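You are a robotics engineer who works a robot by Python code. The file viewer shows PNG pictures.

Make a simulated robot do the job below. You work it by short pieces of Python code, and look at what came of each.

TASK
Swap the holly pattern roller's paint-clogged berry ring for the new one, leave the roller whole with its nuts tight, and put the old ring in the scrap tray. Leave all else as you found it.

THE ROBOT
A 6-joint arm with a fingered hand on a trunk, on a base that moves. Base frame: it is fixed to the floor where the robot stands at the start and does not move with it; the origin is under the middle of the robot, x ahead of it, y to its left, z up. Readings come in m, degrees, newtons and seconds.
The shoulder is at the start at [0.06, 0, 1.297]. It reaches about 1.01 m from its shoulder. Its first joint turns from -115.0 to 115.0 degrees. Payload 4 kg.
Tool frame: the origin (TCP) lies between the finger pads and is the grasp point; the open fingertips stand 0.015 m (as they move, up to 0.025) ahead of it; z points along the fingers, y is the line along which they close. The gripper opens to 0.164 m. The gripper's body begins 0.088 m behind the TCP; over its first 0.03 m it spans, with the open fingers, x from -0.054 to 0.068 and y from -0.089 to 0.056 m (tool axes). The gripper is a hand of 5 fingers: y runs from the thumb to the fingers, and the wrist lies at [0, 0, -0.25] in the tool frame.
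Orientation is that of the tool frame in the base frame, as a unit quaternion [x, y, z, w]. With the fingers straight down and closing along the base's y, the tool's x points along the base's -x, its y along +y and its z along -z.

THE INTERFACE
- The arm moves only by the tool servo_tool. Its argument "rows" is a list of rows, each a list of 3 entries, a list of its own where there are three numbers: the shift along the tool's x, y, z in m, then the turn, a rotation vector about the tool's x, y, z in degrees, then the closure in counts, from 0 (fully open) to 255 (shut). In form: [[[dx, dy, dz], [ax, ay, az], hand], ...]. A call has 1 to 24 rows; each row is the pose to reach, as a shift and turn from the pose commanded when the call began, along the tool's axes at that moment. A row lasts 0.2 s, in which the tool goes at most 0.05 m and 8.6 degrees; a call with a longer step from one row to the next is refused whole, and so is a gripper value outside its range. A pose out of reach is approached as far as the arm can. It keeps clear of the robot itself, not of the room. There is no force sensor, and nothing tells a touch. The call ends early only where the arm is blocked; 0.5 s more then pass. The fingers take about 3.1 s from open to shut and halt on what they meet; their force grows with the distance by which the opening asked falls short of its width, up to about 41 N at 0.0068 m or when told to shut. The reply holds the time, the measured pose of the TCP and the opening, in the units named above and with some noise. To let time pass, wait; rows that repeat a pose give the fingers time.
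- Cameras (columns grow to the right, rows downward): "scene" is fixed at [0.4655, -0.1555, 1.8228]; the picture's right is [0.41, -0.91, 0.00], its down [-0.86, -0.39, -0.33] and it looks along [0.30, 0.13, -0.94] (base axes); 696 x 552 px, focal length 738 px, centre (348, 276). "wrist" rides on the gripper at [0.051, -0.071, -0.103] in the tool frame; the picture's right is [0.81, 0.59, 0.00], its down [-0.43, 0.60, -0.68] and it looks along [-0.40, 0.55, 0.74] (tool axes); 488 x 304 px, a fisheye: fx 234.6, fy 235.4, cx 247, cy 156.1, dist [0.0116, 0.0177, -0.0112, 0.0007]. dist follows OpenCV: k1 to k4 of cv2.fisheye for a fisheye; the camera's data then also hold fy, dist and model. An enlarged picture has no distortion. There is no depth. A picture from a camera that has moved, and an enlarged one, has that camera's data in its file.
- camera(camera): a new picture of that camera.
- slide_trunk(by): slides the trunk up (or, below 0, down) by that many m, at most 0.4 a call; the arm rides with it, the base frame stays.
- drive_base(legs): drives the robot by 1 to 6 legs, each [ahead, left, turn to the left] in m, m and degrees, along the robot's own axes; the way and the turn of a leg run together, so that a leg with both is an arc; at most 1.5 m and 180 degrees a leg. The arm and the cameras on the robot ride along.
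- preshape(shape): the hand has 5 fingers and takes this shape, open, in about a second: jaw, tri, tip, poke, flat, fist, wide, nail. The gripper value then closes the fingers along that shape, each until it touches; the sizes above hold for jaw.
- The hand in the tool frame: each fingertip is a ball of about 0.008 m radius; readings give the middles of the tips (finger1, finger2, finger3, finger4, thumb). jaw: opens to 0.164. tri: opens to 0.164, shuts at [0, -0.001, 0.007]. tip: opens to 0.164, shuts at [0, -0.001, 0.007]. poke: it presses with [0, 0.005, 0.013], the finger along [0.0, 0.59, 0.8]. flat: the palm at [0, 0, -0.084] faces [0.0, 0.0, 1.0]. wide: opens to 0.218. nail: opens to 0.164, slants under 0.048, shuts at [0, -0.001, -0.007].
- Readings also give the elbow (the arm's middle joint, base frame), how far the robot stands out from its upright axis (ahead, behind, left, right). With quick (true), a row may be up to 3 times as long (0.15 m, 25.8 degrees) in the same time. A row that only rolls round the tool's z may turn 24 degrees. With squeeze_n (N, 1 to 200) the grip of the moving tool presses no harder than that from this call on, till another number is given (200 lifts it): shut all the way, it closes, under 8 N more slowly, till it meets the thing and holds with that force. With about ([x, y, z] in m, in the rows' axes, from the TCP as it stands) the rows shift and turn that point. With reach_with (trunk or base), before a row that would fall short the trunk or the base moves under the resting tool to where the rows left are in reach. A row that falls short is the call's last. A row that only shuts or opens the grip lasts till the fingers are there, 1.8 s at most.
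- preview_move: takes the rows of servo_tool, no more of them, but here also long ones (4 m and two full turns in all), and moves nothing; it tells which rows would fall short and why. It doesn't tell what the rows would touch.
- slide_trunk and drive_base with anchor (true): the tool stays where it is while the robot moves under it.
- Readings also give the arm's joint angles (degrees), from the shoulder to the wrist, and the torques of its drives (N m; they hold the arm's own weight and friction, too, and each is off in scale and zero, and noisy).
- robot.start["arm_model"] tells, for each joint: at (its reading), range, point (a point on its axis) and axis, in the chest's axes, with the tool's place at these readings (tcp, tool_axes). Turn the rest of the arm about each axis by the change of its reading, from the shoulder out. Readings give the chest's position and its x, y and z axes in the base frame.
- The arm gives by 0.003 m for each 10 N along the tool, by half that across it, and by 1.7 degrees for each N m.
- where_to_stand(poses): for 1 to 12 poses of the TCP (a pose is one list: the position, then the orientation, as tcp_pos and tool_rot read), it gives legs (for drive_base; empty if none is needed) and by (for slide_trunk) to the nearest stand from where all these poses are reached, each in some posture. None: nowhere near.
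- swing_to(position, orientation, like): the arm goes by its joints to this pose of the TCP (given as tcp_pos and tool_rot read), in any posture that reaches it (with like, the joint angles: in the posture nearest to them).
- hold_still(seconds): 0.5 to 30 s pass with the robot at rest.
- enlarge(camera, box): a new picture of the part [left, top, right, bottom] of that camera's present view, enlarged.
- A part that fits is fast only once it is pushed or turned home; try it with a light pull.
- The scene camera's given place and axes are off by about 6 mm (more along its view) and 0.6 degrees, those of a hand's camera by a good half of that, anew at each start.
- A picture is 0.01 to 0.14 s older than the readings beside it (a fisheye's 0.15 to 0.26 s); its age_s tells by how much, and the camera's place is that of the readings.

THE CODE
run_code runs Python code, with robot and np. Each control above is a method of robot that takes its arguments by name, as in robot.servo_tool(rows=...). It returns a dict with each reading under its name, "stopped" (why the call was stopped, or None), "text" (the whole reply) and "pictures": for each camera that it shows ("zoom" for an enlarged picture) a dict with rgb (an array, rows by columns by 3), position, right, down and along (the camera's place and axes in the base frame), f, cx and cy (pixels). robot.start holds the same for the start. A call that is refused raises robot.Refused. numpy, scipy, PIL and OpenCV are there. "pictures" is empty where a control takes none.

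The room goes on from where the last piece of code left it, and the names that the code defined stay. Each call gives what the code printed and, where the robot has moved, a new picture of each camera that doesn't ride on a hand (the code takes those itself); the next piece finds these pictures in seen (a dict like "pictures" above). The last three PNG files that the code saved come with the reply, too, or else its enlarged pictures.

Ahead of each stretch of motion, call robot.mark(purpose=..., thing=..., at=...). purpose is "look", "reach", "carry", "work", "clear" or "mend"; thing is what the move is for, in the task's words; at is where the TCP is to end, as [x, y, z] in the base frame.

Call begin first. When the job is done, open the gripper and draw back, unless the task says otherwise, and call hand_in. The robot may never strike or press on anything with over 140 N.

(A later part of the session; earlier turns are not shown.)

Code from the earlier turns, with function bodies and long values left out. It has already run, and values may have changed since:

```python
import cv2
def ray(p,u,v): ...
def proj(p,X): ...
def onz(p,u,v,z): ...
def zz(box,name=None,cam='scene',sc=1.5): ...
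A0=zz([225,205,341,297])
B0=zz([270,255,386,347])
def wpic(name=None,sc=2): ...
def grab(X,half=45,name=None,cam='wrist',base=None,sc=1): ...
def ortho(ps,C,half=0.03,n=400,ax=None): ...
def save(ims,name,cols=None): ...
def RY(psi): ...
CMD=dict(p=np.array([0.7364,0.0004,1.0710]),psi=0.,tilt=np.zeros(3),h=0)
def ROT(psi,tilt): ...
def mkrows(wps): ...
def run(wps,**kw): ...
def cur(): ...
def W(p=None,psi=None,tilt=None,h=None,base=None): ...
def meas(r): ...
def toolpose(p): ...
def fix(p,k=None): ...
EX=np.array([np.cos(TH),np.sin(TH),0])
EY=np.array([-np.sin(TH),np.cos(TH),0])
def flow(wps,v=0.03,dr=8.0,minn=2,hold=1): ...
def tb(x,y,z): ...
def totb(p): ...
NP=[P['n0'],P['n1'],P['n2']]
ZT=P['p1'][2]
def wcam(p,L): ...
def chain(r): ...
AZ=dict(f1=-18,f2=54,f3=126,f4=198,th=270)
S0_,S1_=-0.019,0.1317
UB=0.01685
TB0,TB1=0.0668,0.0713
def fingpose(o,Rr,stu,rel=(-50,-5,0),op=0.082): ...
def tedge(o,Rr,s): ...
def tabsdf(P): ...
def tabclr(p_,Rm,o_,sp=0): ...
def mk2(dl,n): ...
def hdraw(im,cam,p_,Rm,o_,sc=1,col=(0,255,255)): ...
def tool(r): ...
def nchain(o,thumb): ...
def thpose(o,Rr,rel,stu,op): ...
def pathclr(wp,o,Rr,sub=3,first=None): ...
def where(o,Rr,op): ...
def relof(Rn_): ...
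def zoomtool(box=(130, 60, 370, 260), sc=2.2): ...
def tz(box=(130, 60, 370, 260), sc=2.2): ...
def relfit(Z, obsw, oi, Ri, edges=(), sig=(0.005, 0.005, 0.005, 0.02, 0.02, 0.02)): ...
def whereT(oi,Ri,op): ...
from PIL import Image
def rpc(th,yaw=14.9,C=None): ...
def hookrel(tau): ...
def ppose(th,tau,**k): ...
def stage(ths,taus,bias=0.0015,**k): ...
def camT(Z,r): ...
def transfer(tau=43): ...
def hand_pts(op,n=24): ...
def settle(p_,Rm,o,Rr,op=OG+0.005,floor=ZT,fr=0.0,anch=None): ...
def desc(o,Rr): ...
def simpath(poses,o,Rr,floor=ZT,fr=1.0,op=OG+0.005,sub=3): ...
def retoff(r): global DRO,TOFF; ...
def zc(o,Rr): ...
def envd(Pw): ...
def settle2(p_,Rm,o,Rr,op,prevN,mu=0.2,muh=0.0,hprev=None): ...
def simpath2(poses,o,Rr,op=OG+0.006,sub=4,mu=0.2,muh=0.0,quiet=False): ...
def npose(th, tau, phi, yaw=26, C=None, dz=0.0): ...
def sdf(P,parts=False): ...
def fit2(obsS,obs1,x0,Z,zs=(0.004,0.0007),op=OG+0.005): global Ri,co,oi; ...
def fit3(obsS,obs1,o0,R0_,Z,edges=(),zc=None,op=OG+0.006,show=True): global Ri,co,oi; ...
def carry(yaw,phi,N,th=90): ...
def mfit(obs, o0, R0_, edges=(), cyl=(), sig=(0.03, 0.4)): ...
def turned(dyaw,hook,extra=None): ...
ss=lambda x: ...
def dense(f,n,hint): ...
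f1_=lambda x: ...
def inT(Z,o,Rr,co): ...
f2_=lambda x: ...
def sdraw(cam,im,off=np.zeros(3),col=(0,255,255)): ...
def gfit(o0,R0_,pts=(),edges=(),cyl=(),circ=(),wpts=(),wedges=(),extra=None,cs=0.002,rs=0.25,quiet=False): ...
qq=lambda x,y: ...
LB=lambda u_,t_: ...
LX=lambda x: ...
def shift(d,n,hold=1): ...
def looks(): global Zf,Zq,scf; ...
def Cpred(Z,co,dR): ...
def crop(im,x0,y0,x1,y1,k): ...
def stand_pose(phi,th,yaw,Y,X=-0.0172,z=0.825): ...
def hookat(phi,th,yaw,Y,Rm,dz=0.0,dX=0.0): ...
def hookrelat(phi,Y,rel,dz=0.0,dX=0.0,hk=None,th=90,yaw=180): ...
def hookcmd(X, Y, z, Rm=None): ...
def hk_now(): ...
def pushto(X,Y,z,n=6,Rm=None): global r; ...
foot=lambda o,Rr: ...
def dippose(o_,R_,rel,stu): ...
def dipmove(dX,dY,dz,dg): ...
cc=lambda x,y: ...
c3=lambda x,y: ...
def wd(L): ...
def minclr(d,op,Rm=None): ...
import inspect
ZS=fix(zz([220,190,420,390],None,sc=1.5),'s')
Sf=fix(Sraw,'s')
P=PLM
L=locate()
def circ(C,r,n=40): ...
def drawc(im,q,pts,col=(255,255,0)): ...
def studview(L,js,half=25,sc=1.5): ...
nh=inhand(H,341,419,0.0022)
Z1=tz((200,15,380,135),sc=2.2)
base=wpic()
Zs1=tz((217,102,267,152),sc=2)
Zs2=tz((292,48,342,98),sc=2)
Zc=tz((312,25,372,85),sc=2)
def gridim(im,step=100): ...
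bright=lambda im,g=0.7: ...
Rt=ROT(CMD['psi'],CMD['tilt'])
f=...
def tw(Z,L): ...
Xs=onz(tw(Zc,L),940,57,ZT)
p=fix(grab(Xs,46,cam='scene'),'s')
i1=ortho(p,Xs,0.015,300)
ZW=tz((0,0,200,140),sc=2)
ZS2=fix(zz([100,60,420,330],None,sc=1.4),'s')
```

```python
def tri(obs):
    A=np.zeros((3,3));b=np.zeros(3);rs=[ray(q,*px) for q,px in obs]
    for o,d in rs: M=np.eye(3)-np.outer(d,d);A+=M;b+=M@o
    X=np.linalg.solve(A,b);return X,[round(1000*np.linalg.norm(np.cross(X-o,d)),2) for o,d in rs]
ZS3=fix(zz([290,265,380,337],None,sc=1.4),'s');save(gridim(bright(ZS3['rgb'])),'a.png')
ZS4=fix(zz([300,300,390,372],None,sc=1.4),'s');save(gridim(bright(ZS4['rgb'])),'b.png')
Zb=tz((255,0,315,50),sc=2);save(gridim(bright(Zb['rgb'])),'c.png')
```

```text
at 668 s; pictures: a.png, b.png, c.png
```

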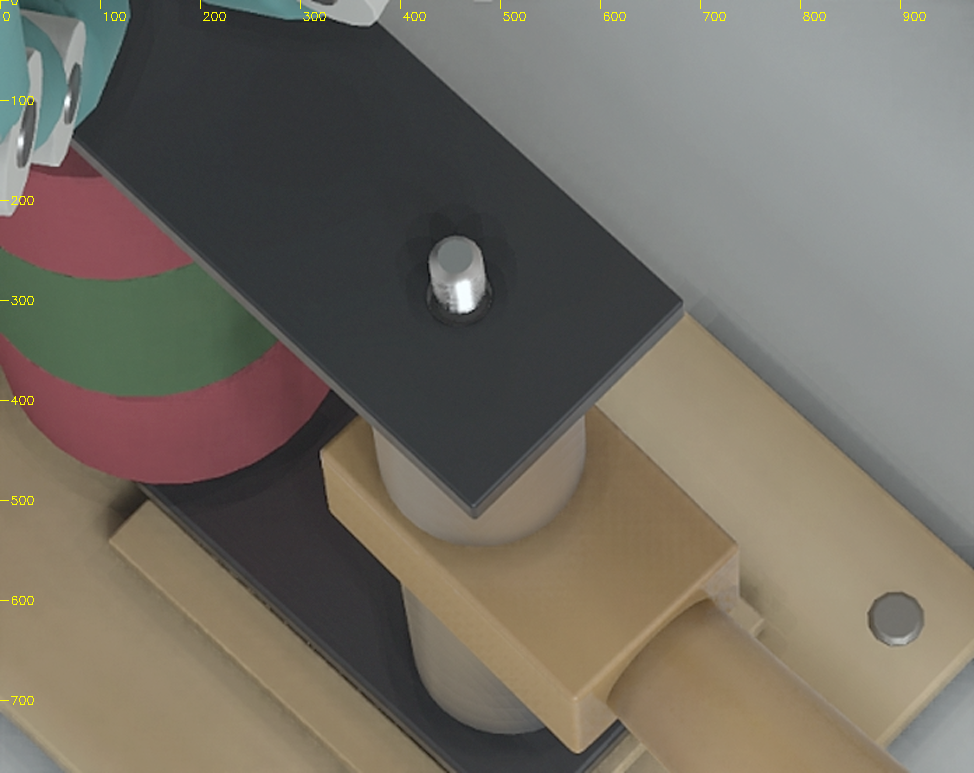

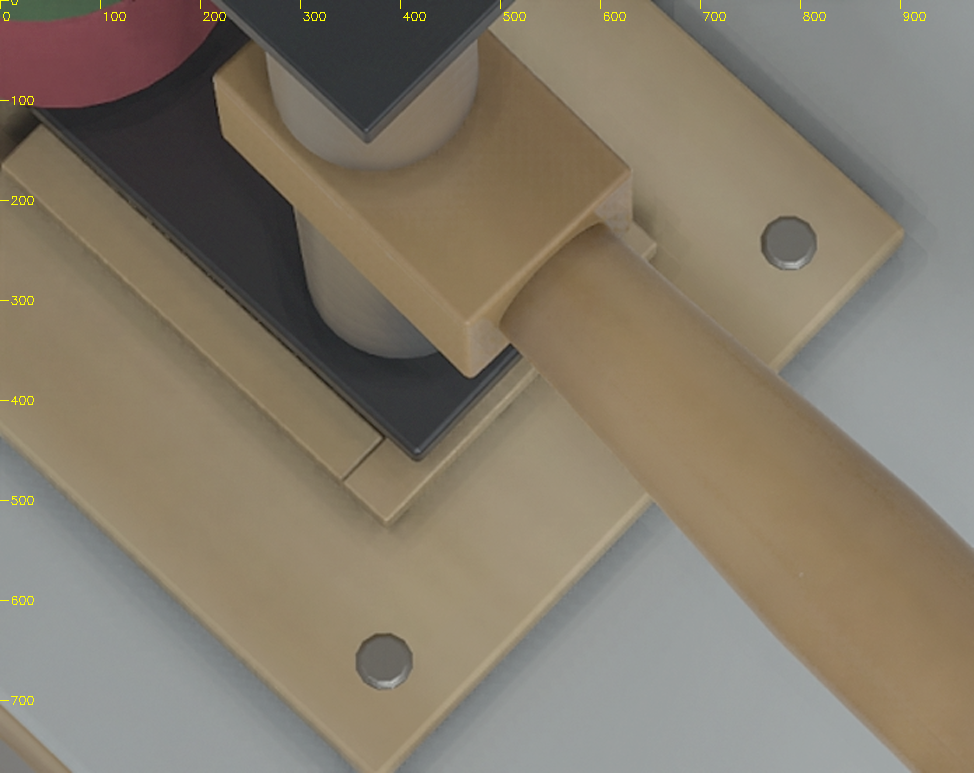

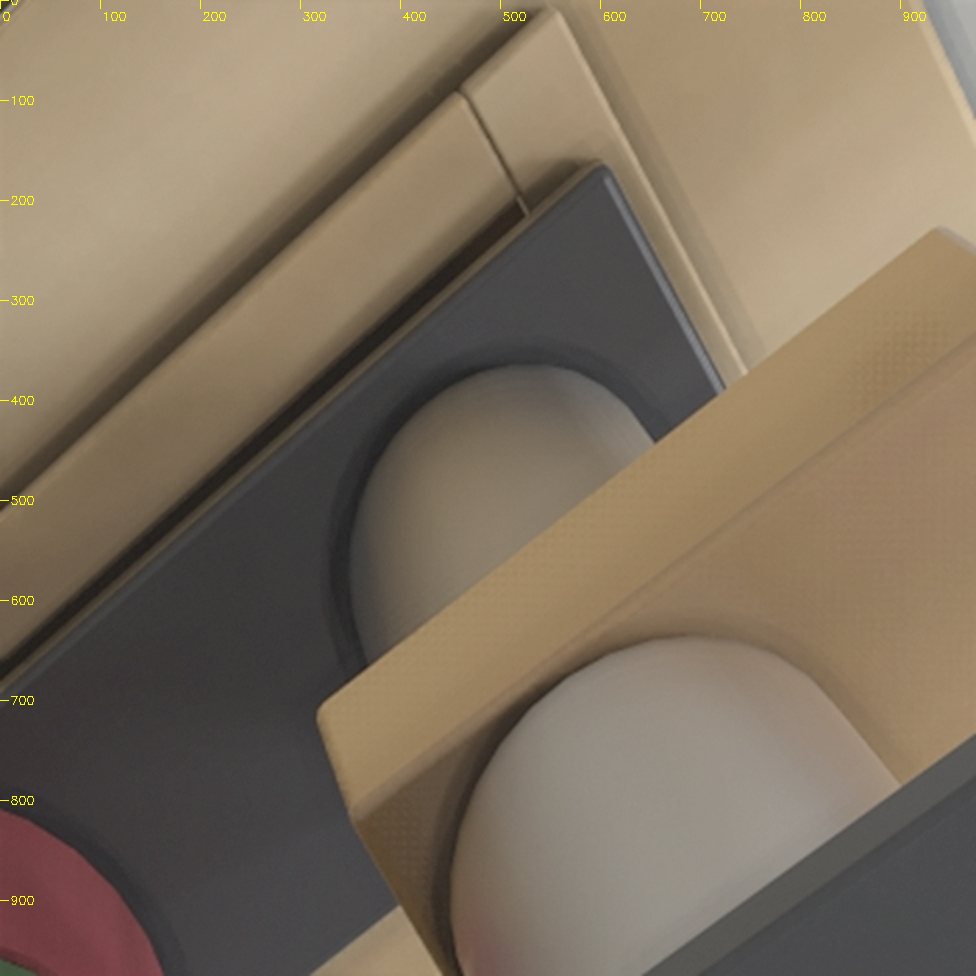

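```python
for nm,obs in [('stud2',[(ZS3,(456,256)),(tw(Zs2,L),(484,597))]),('top +X',[(ZS3,(682,301)),(tw(Zc,L),(291,289))]),('top -X',[(ZS3,(475,508)),(tw(Zc,L),(538,833))]),('rim corner +X',[(ZS4,(657,246)),(tw(Zb,L),(553,10))])]:
    X,e=tri(obs);print(nm,totb(X).round(4),e)
for z_ in (0.826,0.830,0.833):
    print(z_,'bot -X',totb(onz(ZS4,417,452,z_)).round(4),'bot +X',totb(onz(tw(Zb,L),605,170,z_)).round(4),'joint',totb(onz(ZS4,383,440,z_)).round(4),totb(onz(tw(Zb,L),527,213,z_)).round(4),'rimcorner',totb(onz(ZS4,388,520,z_)).round(4),totb(onz(tw(Zb,L),553,10,z_)).round(4))
import os,glob
print([(f,int(os.path.getmtime(f))%100000) for f in sorted(glob.glob('*.png'),key=os.path.getmtime)])
pics=[(k,v['rgb'].shape,np.round(v['position'],3),round(v['f'])) for k,v in list(globals().items()) if isinstance(v,dict) and 'rgb' in v]
print(pics)
```

```text
rner [-0.0249 -0.14    0.826 ] [ 0.0247 -0.1403  0.826 ]
0.83 bot -X [-0.0165 -0.1372  0.83  ] bot +X [ 0.0148 -0.1381  0.83  ] joint [-0.0183 -0.133   0.83  ] [ 0.0162 -0.1322  0.83  ] rimcorner [-0.0255 -0.1407  0.83  ] [ 0.0254 -0.1399  0.83  ]
0.833 bot -X [-0.017  -0.1378  0.833 ] bot +X [ 0.0154 -0.1378  0.833 ] joint [-0.0189 -0.1335  0.833 ] [ 0.0168 -0.132   0.833 ] rimcorner [-0.026  -0.1413  0.833 ] [ 0.0259 -0.1397  0.833 ]
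[('put0.png', 35289), ('t.png', 35831), ('sc.png', 35901), ('sheet.png', 35970), ('stand.png', 36451), ('floor.png', 36712), ('z.png', 46991), ('o.png', 47088), ('h.png', 47134), ('w.png', 47134), ('s.png', 47155), ('a.png', 47258), ('b.png', 47259), ('c.png', 47261)]
[('z', (773, 974, 3), array([ 0.466, -0.156,  1.823]), 4061), ('A0', (828, 1044, 3), array([ 0.466, -0.156,  1.823]), 6639), ('B0', (828, 1044, 3), array([ 0.466, -0.156,  1.823]), 6639), ('C0', (732, 732, 3), array([ 0.468, -0.071,  1.174]), 1242), ('D0', (732, 732, 3), array([ 0.468, -0.071,  1.174]), 1036), ('F0', (828, 1044, 3), array([ 0.466, -0.156,  1.823]), 6639), ('S0', (552, 696, 3), array([ 0.466, -0.156,  1.823]), 738), ('p', (552, 696, 3), array([ 0.472, -0.162,  1.821]), 4426), ('W0', (304, 488, 3), array([ 0.468, -0.071,  1.174]), 235), ('W1', (304, 488, 3), array([ 0.685, -0.071,  1.174]), 235), ('FT5', (976, 976, 3), array([ 0.789, -0.064,  1.145]), 1410), ('H4', (732, 732, 3), array([ 0.769, -0.095,  1.09 ]), 1494), ('H5', (732, 732, 3), array([ 0.769, -0.095,  1.09 ]), 1494), ('H6', (732, 732, 3), array([ 0.768, -0.094,  1.09 ]), 1494), ('H7', (732, 732, 3), array([ 0.768, -0.096,  1.091]), 1494), ('H', (732, 732, 3), array([ 0.784, -0.044,  1.113]), 1494), ('Ha', (732, 732, 3), array([ 0.769, -0.095,  1.091]), 1494), ('Hb', (732, 732, 3), array([ 0.769, -0.096,  1.099]), 1494), ('Z3', (634, 634, 3), array([ 0.058, -0.073, -0.103]), 528), ('Es', (828, 1044, 3), array([ 0.472, -0.161,  1.821]), 6639), ('Fs', (828, 1044, 3), array([ 0.472, -0.162,  1.821]), 6639), ('Ss', (552, 696, 3), array([ 0.472, -0.162,  1.821]), 738), ('Hc', (732, 732, 3), array([ 0.873, -0.137,  0.967]), 1494), ('Hd', (732, 732, 3), array([0.977, 0.008, 0.938]), 1494), ('He', (732, 732, 3), array([0.977, 0.008, 0.939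]), 1494), ('pp', (304, 488, 3), array([ 0.685, -0.071,  1.174]), 235), ('Z2', (634, 634, 3), array([ 0.058, -0.073, -0.103]), 528), ('Z1', (1074, 1074, 3), array([ 0.058, -0.073, -0.103]), 1119), ('K0', (976, 976, 3), array([0.716, 0.159, 1.011]), 875), ('K1', (976, 976, 3), array([0.716, 0.159, 1.012]), 875), ('K2', (976, 976, 3), array([0.715, 0.159, 1.054]), 875), ('K3', (976, 976, 3), array([0.715, 0.16 , 1.124]), 875), ('K4', (976, 976, 3), array([0.836, 0.053, 0.971]), 875), ('K5', (976, 976, 3), array([0.836, 0.053, 0.959]), 875), ('K6', (976, 976, 3), array([0.837, 0.052, 0.957]), 875), ('K', (976, 976, 3), array([0.837, 0.052, 0.957]), 875), ('Ka', (976, 976, 3), array([0.72 , 0.204, 0.934]), 875), ('Kb', (976, 976, 3), array([0.719, 0.205, 0.934]), 875), ('Kc', (976, 976, 3), array([0.721, 0.205, 0.957]), 875), ('Kd', (976, 976, 3), array([0.719, 0.206, 1.035]), 875), ('Ke', (976, 976, 3), array([ 0.622, -0.253,  0.984]), 875), ('Kf', (976, 976, 3), array([ 0.622, -0.253,  0.95 ]), 875), ('Kg', (976, 976, 3), array([ 0.621, -0.253,  0.948]), 875), ('Sn', (828, 1044, 3), array([ 0.472, -0.162,  1.821]), 6639), ('G0', (976, 976, 3), array([0.8  , 0.112, 0.979]), 1238), ('G1', (976, 976, 3), array([0.799, 0.112, 0.941]), 1238), ('G2', (976, 976, 3), array([0.713, 0.161, 1.107]), 1238), ('G3', (976, 976, 3), array([0.714, 0.158, 1.077]), 1238), ('G4', (976, 976, 3), array([0.714, 0.161, 0.999]), 1238), ('K7', (976, 976, 3), array([0.833, 0.052, 0.958]), 875), ('q3', (976, 976, 3), array([ 0.058, -0.073, -0.103]), 875), ('K8', (976, 976, 3), array([0.836, 0.053, 0.957]), 875), ('K9', (976, 976, 3), array([0.715, 0.16 , 1.123]), 875), ('K10', (976, 976, 3), array([0.714, 0.16 , 1.089]), 875), ('K11', (976, 976, 3), array([0.714, 0.159, 1.044]), 875), ('K12', (976, 976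, 3), array([0.714, 0.159, 1.014]), 875), ('K13', (976, 976, 3), array([0.716, 0.159, 1.011]), 875), ('Hp', (732, 732, 3), array([0.977, 0.008, 0.939]), 1494), ('pz', (976, 976, 3), array([ 0.484, -0.03 ,  0.763]), 987), ('pf', (662, 835, 3), array([ 0.472, -0.162,  1.821]), 5134), ('pw', (304, 488, 3), array([ 0.608, -0.062,  1.104]), 235), ('sc', (552, 696, 3), array([ 0.472, -0.162,  1.821]), 738), ('ps2', (828, 1044, 3), array([ 0.472, -0.162,  1.821]), 3054), ('PZ0', (976, 976, 3), array([0.507, 0.057, 0.159]), 604), ('pa', (732, 732, 3), array([ 0.611, -0.061,  1.055]), 740), ('p1', (732, 732, 3), array([0.51 , 0.063, 0.117]), 453), ('p2', (732, 732, 3), array([0.502, 0.055, 0.156]), 453), ('p3', (732, 732, 3), array([0.501, 0.055, 0.156]), 453), ('p4', (732, 732, 3), array([0.502, 0.055, 0.156]), 453), ('ps3', (828, 1044, 3), array([ 0.472, -0.162,  1.821]), 2655), ('p5', (732, 732, 3), array([ 0.371, -0.11 ,  0.532]), 453), ('p6', (732, 732, 3), array([ 0.545, -0.2  ,  0.969]), 453), ('pz1', (976, 976, 3), array([ 0.481, -0.021,  0.846]), 987), ('pz2', (976, 976, 3), array([ 0.481, -0.022,  0.843]), 987), ('ps4', (828, 1044, 3), array([ 0.472, -0.162,  1.821]), 2655), ('ps5', (828, 1044, 3), array([ 0.472, -0.162,  1.821]), 2655), ('pz3', (976, 976, 3), array([ 0.481, -0.022,  0.843]), 987), ('pz4', (976, 976, 3), array([ 0.612, -0.057,  1.046]), 987), ('ps6', (828, 1044, 3), array([ 0.472, -0.162,  1.821]), 2443), ('ps7', (828, 1044, 3), array([ 0.472, -0.162,  1.821]), 2443), ('q0', (304, 488, 3), array([ 0.783, -0.051,  1.115]), 235), ('psR', (1104, 1392, 3), array([ 0.472, -0.162,  1.821]), 4286), ('Hz', (1074, 1074, 3), array([ 0.514, -0.024,  0.782]), 894), ('Hz2', (1220, 1220, 3), array([ 0.474, -0.041,  0.767]), 1255), ('Hh_', (304, 488, 3), array([ 0.483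, -0.038,  0.966]), 235), ('Zg', (1171, 1171, 3), array([ 0.058, -0.073, -0.103]), 562), ('S', (552, 696, 3), array([ 0.466, -0.156,  1.823]), 738), ('Hraw', (304, 488, 3), array([ 0.512, -0.031,  0.783]), 235), ('Hzr', (1074, 1074, 3), array([ 0.512, -0.031,  0.783]), 894), ('Z', (1074, 1074, 3), array([ 0.058, -0.073, -0.103]), 894), ('Z0', (976, 976, 3), array([ 0.058, -0.073, -0.103]), 603), ('sc_', (1049, 1322, 3), array([ 0.466, -0.156,  1.823]), 4551), ('scf', (1049, 1322, 3), array([ 0.472, -0.162,  1.821]), 4551), ('Zw', (976, 976, 3), array([ 0.058, -0.073, -0.103]), 228), ('full', (552, 696, 3), array([ 0.472, -0.162,  1.821]), 738), ('Za', (976, 976, 3), array([ 0.058, -0.073, -0.103]), 603), ('Zb', (976, 976, 3), array([ 0.058, -0.073, -0.103]), 3081), ('Zc', (976, 976, 3), array([ 0.058, -0.073, -0.103]), 2631), ('Zu', (976, 976, 3), array([ 0.058, -0.073, -0.103]), 582), ('Zf', (1074, 1074, 3), array([ 0.058, -0.073, -0.103]), 710), ('wc', (1074, 1074, 3), array([0.778, 0.02 , 1.085]), 710), ('Zq', (1074, 1074, 3), array([ 0.058, -0.073, -0.103]), 250), ('Zq0', (1464, 1464, 3), array([ 0.058, -0.073, -0.103]), 341), ('Zf0', (1074, 1074, 3), array([ 0.058, -0.073, -0.103]), 710), ('s2', (662, 835, 3), array([ 0.472, -0.162,  1.821]), 6515), ('Zt', (976, 976, 3), array([ 0.058, -0.073, -0.103]), 1072), ('s2b', (828, 1044, 3), array([ 0.472, -0.162,  1.821]), 12215), ('Zqb', (1464, 1464, 3), array([ 0.058, -0.073, -0.103]), 341), ('Cq', (1074, 1074, 3), array([ 0.75 , -0.101,  0.954]), 729), ('ZS', (828, 1044, 3), array([ 0.472, -0.162,  1.821]), 3054), ('Sraw', (552, 696, 3), array([ 0.466, -0.156,  1.823]), 738), ('Sf', (552, 696, 3), array([ 0.472, -0.162,  1.821]), 738), ('base', (304, 488, 3), array([ 0.784, -0.044,  1.113]), 235), ('Zs1', (976, 976, 3),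 array([ 0.058, -0.073, -0.103]), 3641), ('Zs2', (976, 976, 3), array([ 0.058, -0.073, -0.103]), 3641), ('ZW', (976, 976, 3), array([ 0.058, -0.073, -0.103]), 470), ('ZS2', (773, 974, 3), array([ 0.472, -0.162,  1.821]), 2111), ('ZS3', (773, 974, 3), array([ 0.472, -0.162,  1.821]), 7917), ('ZS4', (773, 974, 3), array([ 0.472, -0.162,  1.821]), 7917)]
at 668 s; pictures: none, as the robot has not moved
```

```python
for nm,obs in [('stud2',[(ZS3,(456,256)),(tw(Zs2,L),(484,597))]),('top +X',[(ZS3,(682,301)),(tw(Zc,L),(291,289))]),('top -X',[(ZS3,(475,508)),(tw(Zc,L),(538,833))]),('rim corner +X',[(ZS4,(657,246)),(tw(Zb,L),(553,10))])]:
    X,e=tri(obs);print(nm,totb(X).round(4),e)
save([B0['rgb'],A0['rgb']],'a.png');save(np.array(Image.open('stand.png').convert('RGB')),'b.png')
C_=tb(0,-0.12,0.83)
save([ortho(fix(B0,'s'),C_,0.045,600),ortho(ZS4,C_,0.045,600)],'c.png')
```

```text
stud2 [-0.0005 -0.1147  0.9822] [np.float64(0.06), np.float64(0.06)]
top +X [ 0.0151 -0.1348  0.9736] [np.float64(0.0), np.float64(0.0)]
top -X [-0.0184 -0.1344  0.9732] [np.float64(0.17), np.float64(0.17)]
rim corner +X [ 0.0251 -0.1403  0.8278] [np.float64(0.21), np.float64(0.21)]
at 668 s; pictures: b.png, c.png
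```

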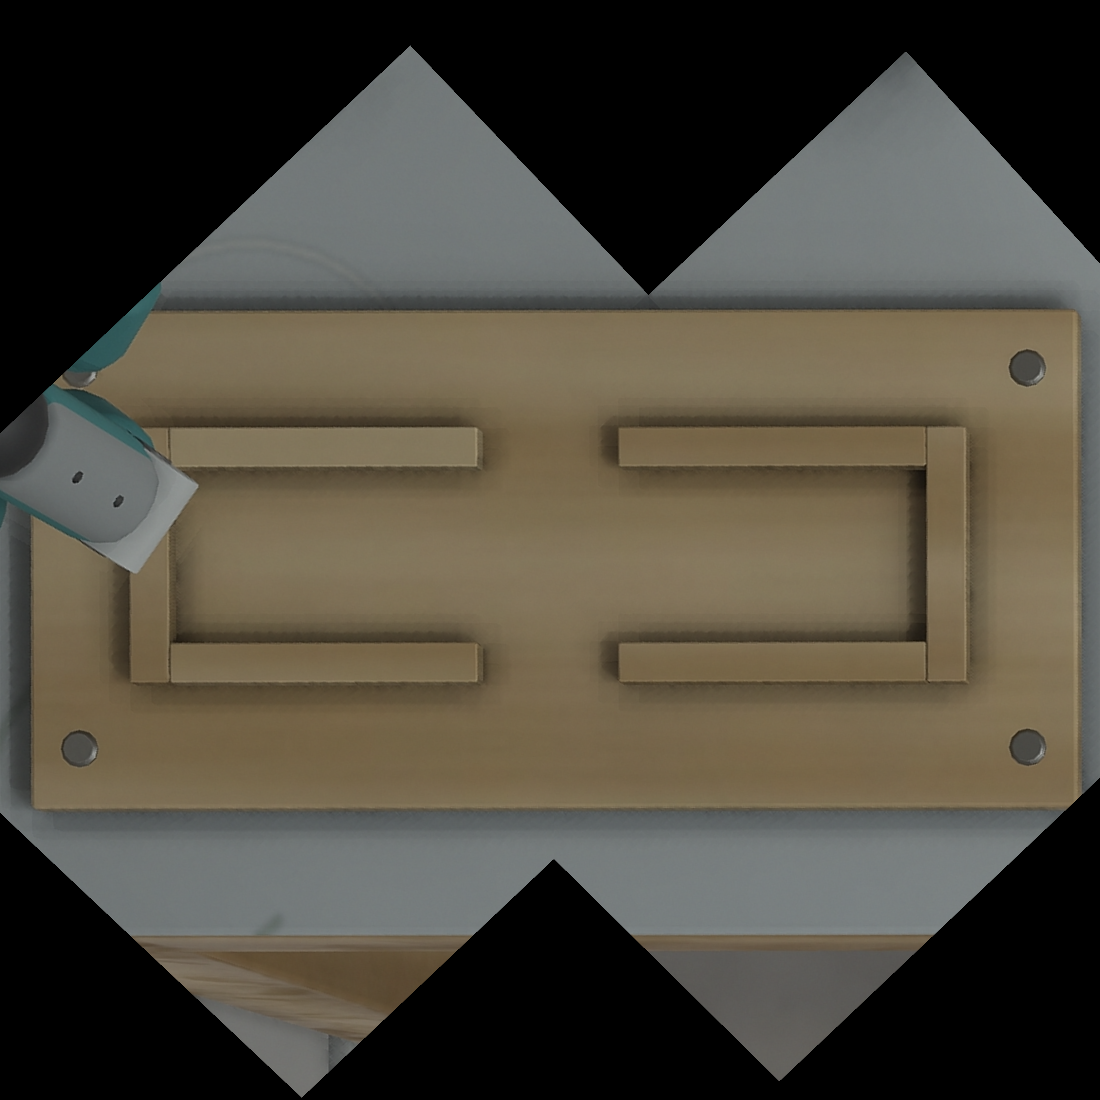

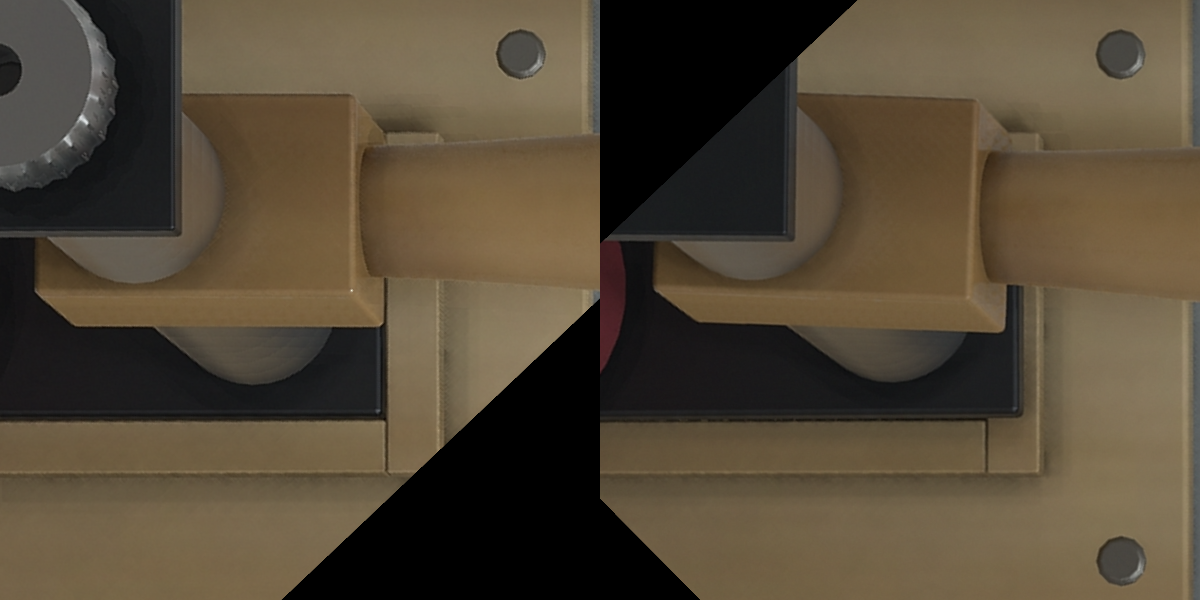

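```python
import types
fs=[k for k,v in globals().items() if isinstance(v,types.FunctionType) and v.__module__ in (None,'__main__',cur.__module__)]
print(fs)
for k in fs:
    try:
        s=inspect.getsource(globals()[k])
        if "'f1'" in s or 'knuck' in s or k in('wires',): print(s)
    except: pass
ZH=fix(zz([345,320,445,400],None,sc=1.4),'s');save(gridim(ZH['rgb']),'a.png')
ZHw=tz((340,0,420,50),sc=2);save(gridim(ZHw['rgb']),'b.png')
```

```text
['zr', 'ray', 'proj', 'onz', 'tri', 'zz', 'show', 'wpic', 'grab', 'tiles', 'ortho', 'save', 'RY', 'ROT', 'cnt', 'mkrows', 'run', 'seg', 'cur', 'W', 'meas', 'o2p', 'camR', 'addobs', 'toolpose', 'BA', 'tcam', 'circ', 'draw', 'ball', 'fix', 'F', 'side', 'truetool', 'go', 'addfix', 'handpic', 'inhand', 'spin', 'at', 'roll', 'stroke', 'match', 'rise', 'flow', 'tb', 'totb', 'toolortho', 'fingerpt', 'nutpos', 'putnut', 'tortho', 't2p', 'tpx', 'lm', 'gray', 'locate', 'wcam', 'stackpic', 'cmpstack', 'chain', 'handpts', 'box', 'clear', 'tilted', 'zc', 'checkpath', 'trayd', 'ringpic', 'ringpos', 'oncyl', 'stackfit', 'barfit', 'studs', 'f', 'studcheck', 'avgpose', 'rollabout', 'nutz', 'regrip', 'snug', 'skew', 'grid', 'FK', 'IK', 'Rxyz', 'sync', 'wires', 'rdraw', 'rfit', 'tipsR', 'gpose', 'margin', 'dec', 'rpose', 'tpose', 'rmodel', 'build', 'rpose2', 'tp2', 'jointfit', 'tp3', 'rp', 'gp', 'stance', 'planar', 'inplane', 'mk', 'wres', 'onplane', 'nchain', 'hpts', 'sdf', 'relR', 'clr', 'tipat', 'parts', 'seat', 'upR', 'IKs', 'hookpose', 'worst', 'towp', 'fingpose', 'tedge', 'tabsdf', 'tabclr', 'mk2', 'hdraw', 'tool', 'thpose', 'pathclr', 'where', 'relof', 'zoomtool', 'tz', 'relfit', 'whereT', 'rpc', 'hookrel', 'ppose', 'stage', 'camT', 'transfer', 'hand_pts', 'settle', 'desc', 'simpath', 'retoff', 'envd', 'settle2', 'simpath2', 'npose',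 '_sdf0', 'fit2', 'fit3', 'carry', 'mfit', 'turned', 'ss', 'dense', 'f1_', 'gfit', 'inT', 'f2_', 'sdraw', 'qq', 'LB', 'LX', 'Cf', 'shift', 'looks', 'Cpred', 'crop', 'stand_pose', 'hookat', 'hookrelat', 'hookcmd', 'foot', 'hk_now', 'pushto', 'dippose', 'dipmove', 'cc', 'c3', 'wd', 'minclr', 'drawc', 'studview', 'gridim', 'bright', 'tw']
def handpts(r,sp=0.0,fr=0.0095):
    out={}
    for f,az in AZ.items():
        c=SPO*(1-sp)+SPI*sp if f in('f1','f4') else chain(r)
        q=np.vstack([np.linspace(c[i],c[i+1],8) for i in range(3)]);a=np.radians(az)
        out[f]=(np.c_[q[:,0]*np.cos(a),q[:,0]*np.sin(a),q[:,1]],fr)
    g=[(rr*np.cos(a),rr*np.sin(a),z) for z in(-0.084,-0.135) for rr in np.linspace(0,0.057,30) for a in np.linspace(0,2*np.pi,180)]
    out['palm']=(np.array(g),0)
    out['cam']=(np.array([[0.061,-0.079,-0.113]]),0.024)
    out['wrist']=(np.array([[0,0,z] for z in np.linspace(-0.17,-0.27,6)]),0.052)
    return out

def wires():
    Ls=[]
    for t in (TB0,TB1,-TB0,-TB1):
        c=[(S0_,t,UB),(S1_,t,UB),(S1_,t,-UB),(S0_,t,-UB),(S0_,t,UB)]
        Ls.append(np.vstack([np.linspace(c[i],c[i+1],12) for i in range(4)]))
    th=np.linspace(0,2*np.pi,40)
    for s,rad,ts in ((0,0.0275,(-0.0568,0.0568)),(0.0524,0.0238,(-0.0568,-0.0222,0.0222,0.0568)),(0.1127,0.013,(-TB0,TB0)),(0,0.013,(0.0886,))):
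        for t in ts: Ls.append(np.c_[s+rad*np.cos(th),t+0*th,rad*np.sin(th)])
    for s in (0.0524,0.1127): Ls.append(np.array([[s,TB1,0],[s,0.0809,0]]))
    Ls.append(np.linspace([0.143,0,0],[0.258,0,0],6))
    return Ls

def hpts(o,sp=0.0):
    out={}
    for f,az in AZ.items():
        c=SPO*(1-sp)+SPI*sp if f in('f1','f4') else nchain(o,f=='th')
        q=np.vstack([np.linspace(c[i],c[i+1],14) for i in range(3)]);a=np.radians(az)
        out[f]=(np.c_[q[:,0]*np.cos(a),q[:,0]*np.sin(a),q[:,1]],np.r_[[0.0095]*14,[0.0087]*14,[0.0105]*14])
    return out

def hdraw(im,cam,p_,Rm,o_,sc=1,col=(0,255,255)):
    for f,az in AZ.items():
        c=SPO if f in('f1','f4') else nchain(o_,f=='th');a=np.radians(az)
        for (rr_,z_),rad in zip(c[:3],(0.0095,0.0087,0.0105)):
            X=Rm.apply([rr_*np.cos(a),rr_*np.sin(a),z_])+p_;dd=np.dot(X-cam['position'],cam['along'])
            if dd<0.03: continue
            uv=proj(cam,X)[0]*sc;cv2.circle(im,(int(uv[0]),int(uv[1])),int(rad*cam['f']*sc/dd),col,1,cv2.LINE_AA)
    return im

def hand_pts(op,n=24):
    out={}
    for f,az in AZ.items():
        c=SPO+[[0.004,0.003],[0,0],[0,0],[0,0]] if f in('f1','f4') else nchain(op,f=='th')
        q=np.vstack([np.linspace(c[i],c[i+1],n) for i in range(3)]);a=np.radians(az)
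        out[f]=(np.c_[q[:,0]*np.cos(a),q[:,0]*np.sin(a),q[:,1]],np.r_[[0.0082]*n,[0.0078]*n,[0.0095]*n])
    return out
at 668 s; pictures: a.png, b.png
```

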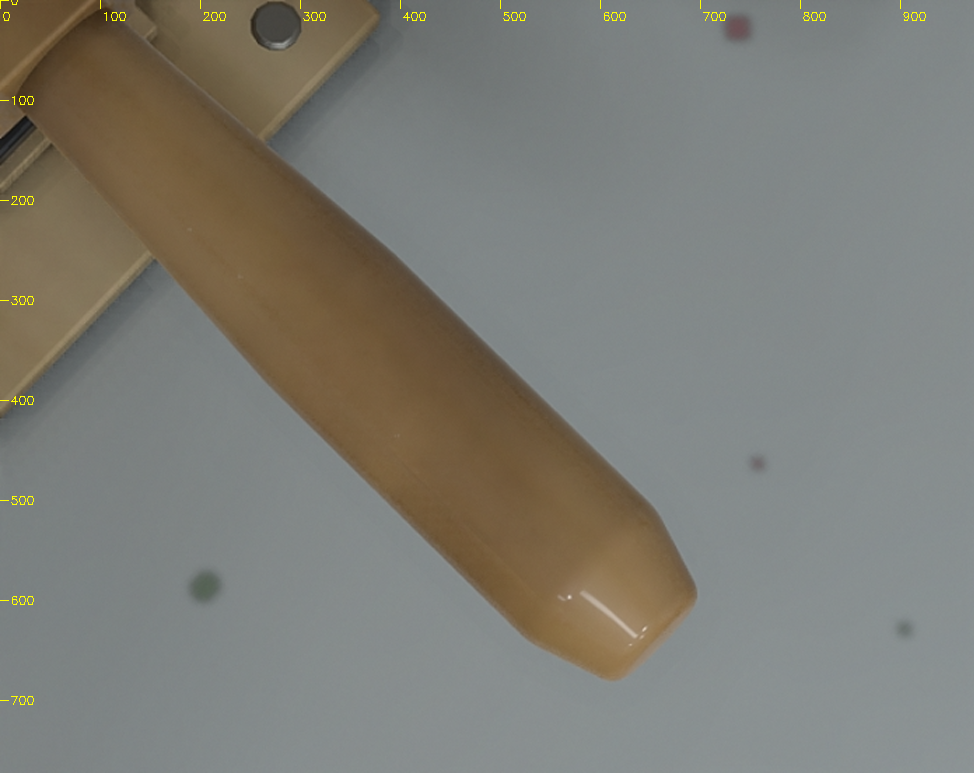

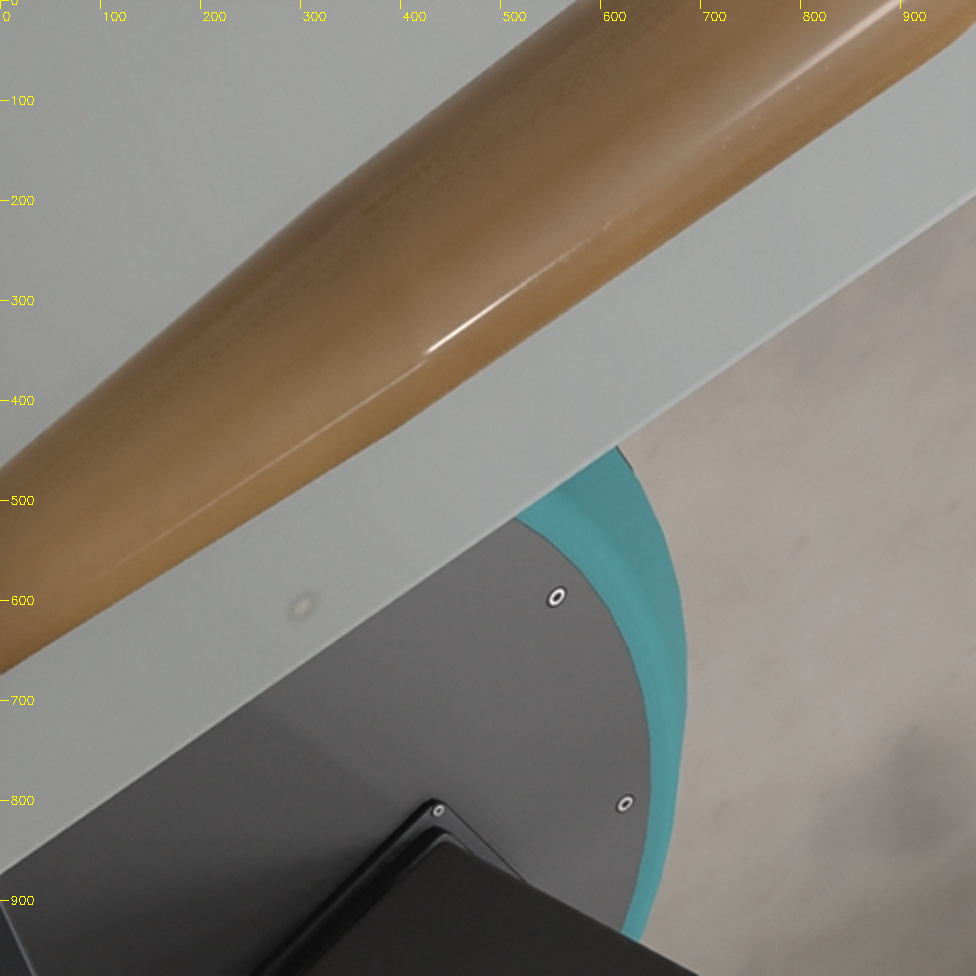

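```python
print(AZ)
for rr in (0.0185,0.028,0.04,0.06): print(rr,chain(rr))
for z_ in (0.896,0.905): print(totb(onz(ZH,696,595,z_)).round(4),totb(onz(ZH,613,680,z_)).round(4),totb(onz(ZH,655,638,z_)).round(4),'wide',np.linalg.norm(onz(ZH,655,510,z_)-onz(ZH,530,638,z_)))
print(S0_,S1_,TB0,TB1)
ZS5=fix(zz([220,225,310,297],None,sc=1.4),'s');save([ortho(fix(A0,'s'),tb(0,0.0,0.83),0.045,600),ortho(ZS,tb(0,0.0,0.83),0.045,600)],'a.png')
Zn=tz((160,40,230,110),sc=2);save(gridim(bright(Zn['rgb'])),'b.png')
```

```text
{'f1': -18, 'f2': 54, 'f3': 126, 'f4': 198, 'th': 270}
0.0185 [[ 0.0185  0.005 ]
 [ 0.036  -0.0065]
 [ 0.0516 -0.038 ]
 [ 0.047  -0.088 ]]
0.028 [[ 0.028   0.0064]
 [ 0.045  -0.007 ]
 [ 0.0582 -0.0389]
 [ 0.047  -0.088 ]]
0.04 [[ 0.04    0.0065]
 [ 0.0558 -0.0085]
 [ 0.0658 -0.0421]
 [ 0.047  -0.088 ]]
0.06 [[ 0.06    0.0067]
 [ 0.0691 -0.0109]
 [ 0.0706 -0.0444]
 [ 0.047  -0.088 ]]
[ 0.0031 -0.2568  0.896 ] [-0.0127 -0.2564  0.896 ] [-0.0048 -0.2567  0.896 ] wide 0.02387872606962799
[ 0.0013 -0.2575  0.905 ] [-0.0144 -0.2571  0.905 ] [-0.0066 -0.2574  0.905 ] wide 0.02364651074141124
-0.019 0.1317 0.0668 0.0713
at 668 s; pictures: a.png, b.png
```

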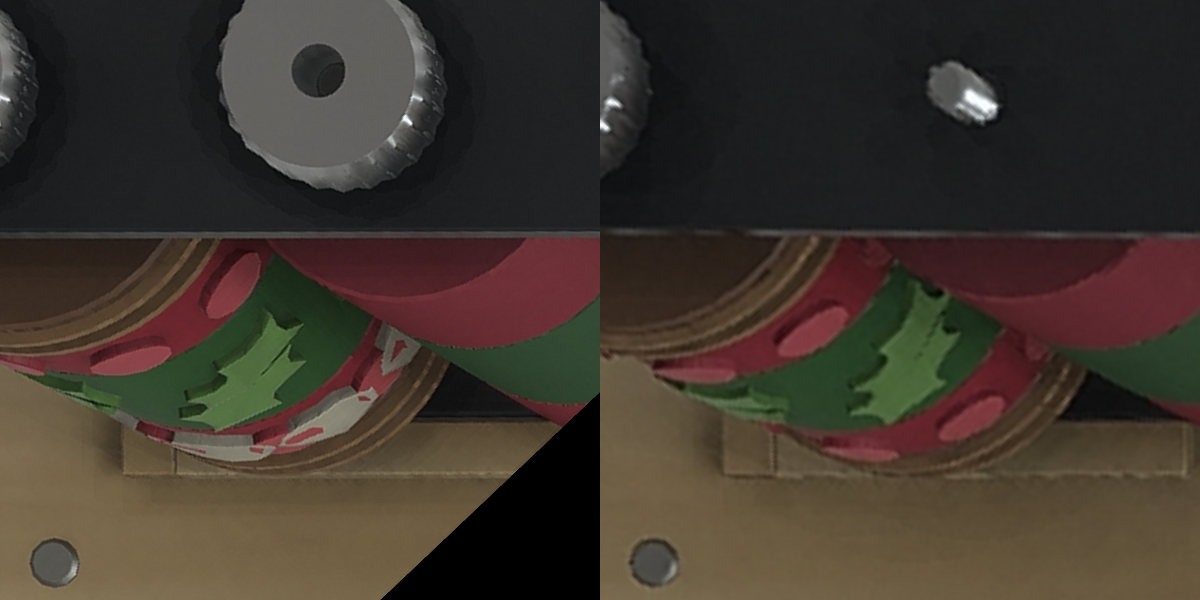

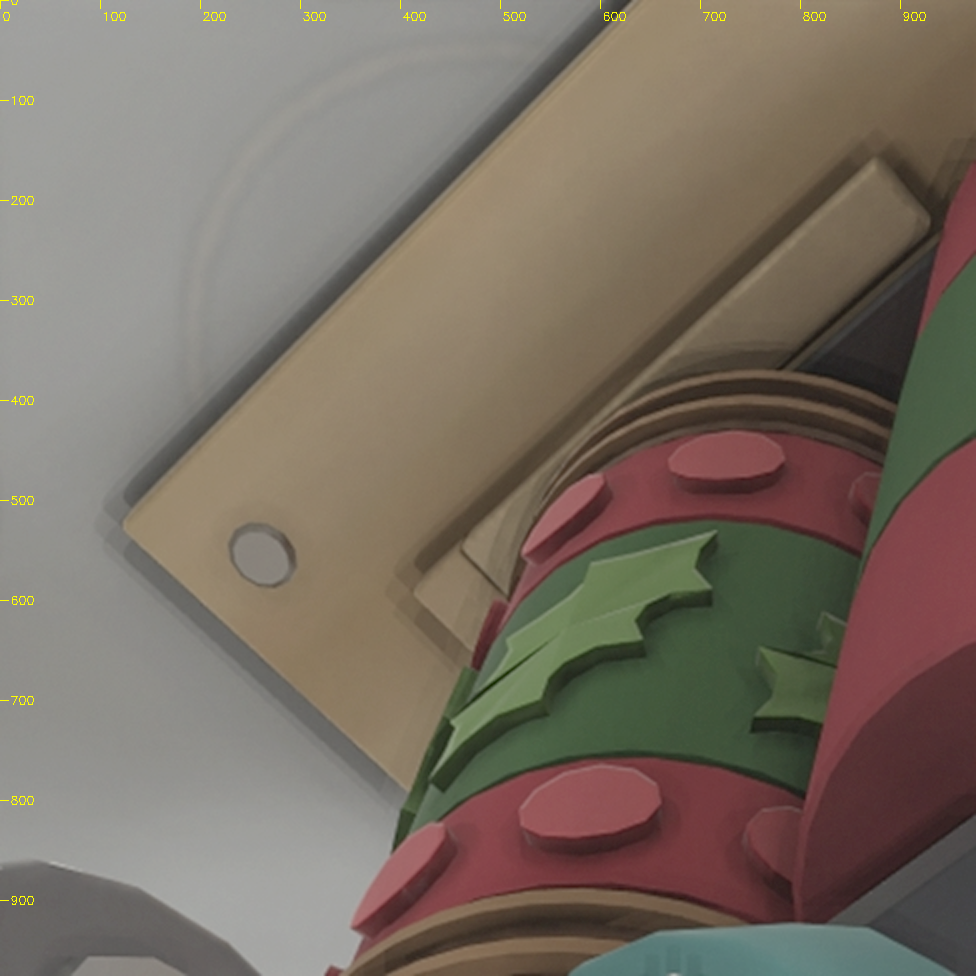

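```python
for px in [(513,353),(603,372),(570,495),(473,463)]: print(totb(onz(Sf,*px,0.85)).round(3),totb(onz(Sf,*px,0.83)).round(3))
tipH=tb(-0.0066,-0.2574,0.905);dH=tb(-0.0003,-0.117,0.905)-tipH;dH/=np.linalg.norm(dH)
def azw(psi,f): v=RY(psi).apply([np.cos(np.radians(AZ[f])),np.sin(np.radians(AZ[f])),0]);return np.degrees(np.arctan2(v[1],v[0]))
print(azw(-14,'f3'),np.degrees(np.arctan2(dH[1],dH[0])))
psiP=-14+(azw(-14,'f3')-np.degrees(np.arctan2(dH[1],dH[0])));print(psiP,azw(psiP,'f3'))
pP=tipH-dH*(0.0615+0.010);pP[2]=0.866;print(pP,totb(pP))
hi=pP.copy();hi[2]=0.96
mid=tb(-0.003,-0.2,1.02)
wp=flow([W(tb(0.0,-0.085,1.024),psi=-60),W(mid,psi=-38),W(hi-dH*0.003,psi=psiP-2),W(pP+[0,0,0.03],psi=psiP),W(pP,psi=psiP)],v=0.03)
print(len(wp));print(np.array([np.r_[totb(x[0]),x[1]] for x in wp]).round(3))
print(robot.preview_move(rows=mkrows(wp))['text'][:300])
```

```text
[ 0.131 -0.322  0.85 ] [ 0.137 -0.322  0.83 ]
[ 0.193 -0.425  0.85 ] [ 0.201 -0.427  0.83 ]
[ 0.038 -0.49   0.85 ] [ 0.042 -0.494  0.83 ]
[-0.016 -0.376  0.85 ] [-0.013 -0.377  0.83 ]
68.0 68.29464150077027
-14.294641500770268 68.29464150077027
[ 0.6368 -0.226   0.866 ] [-0.0098 -0.3288  0.866 ]
15
[[  0.     -0.067   1.019 -64.303]
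 [ -0.     -0.097   1.024 -57.475]
 [ -0.001  -0.128   1.023 -51.149]
 [ -0.002  -0.16    1.022 -45.182]
 [ -0.003  -0.191   1.021 -39.594]
 [ -0.004  -0.223   1.017 -34.135]
 [ -0.006  -0.26    1.008 -28.379]
 [ -0.008  -0.296   0.994 -22.991]
 [ -0.009  -0.322   0.978 -18.693]
 [ -0.01   -0.332   0.959 -16.205]
 [ -0.01   -0.33    0.93  -14.875]
 [ -0.01   -0.329   0.896 -14.295]
 [ -0.01   -0.329   0.874 -14.295]
 [ -0.01   -0.329   0.866 -14.295]
 [ -0.01   -0.329   0.866 -14.295]]
every row is in reach
fingertips at the last pose, as now bent (base frame): [[0.621, -0.236, 0.86], [0.623, -0.215, 0.86], [0.643, -0.209, 0.86], [0.654, -0.227, 0.86], [0.641, -0.243, 0.861]]
at 668 s; pictures: scene
```

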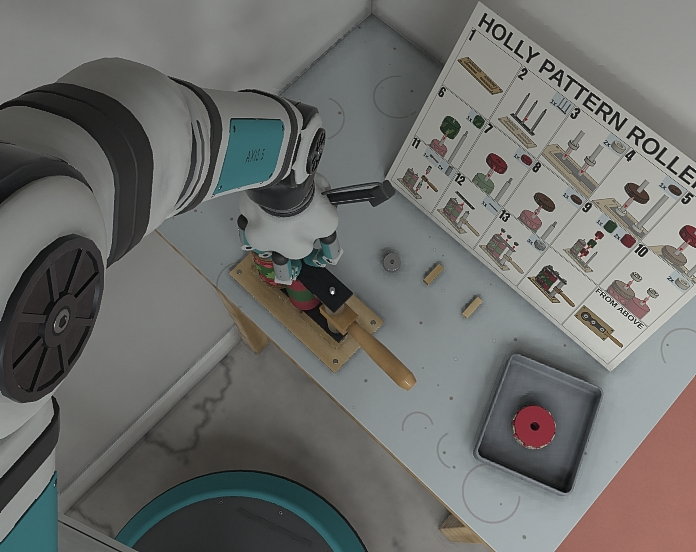

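```python
pP[2]=0.863
robot.mark(purpose='mend',thing='roller: slide it home into its stand pocket',at=[float(x) for x in pP+dH*0.017])
hi=pP.copy();hi[2]=0.96
wp=flow([W(tb(0.0,-0.085,1.024),psi=-60),W(mid,psi=-38),W(hi-dH*0.003,psi=psiP-2),W(pP+[0,0,0.04],psi=psiP),W(pP,psi=psiP)],v=0.03)
r=run(wp);meas(r)
Zp=tz((170,130,320,290),sc=2);save(gridim(Zp['rgb']),'a.png')
ZH2=fix(zz([365,325,465,405],None,sc=1.4),'s');save(gridim(ZH2['rgb']),'b.png');wpic('w.png')
```

```text
t 672.8 cmd [ 0.6368 -0.226   0.863 ] -14.3 dp mm [-1.  -0.8  0.1] drot [-0.26  0.2  -0.18] open 0.0238 j7 -134.9 tq [-0.52, -21.05, -0.27, -3.1, -0.18, -0.04, 0.1]
at 673 s; pictures: scene, a.png, b.png, w.png
```

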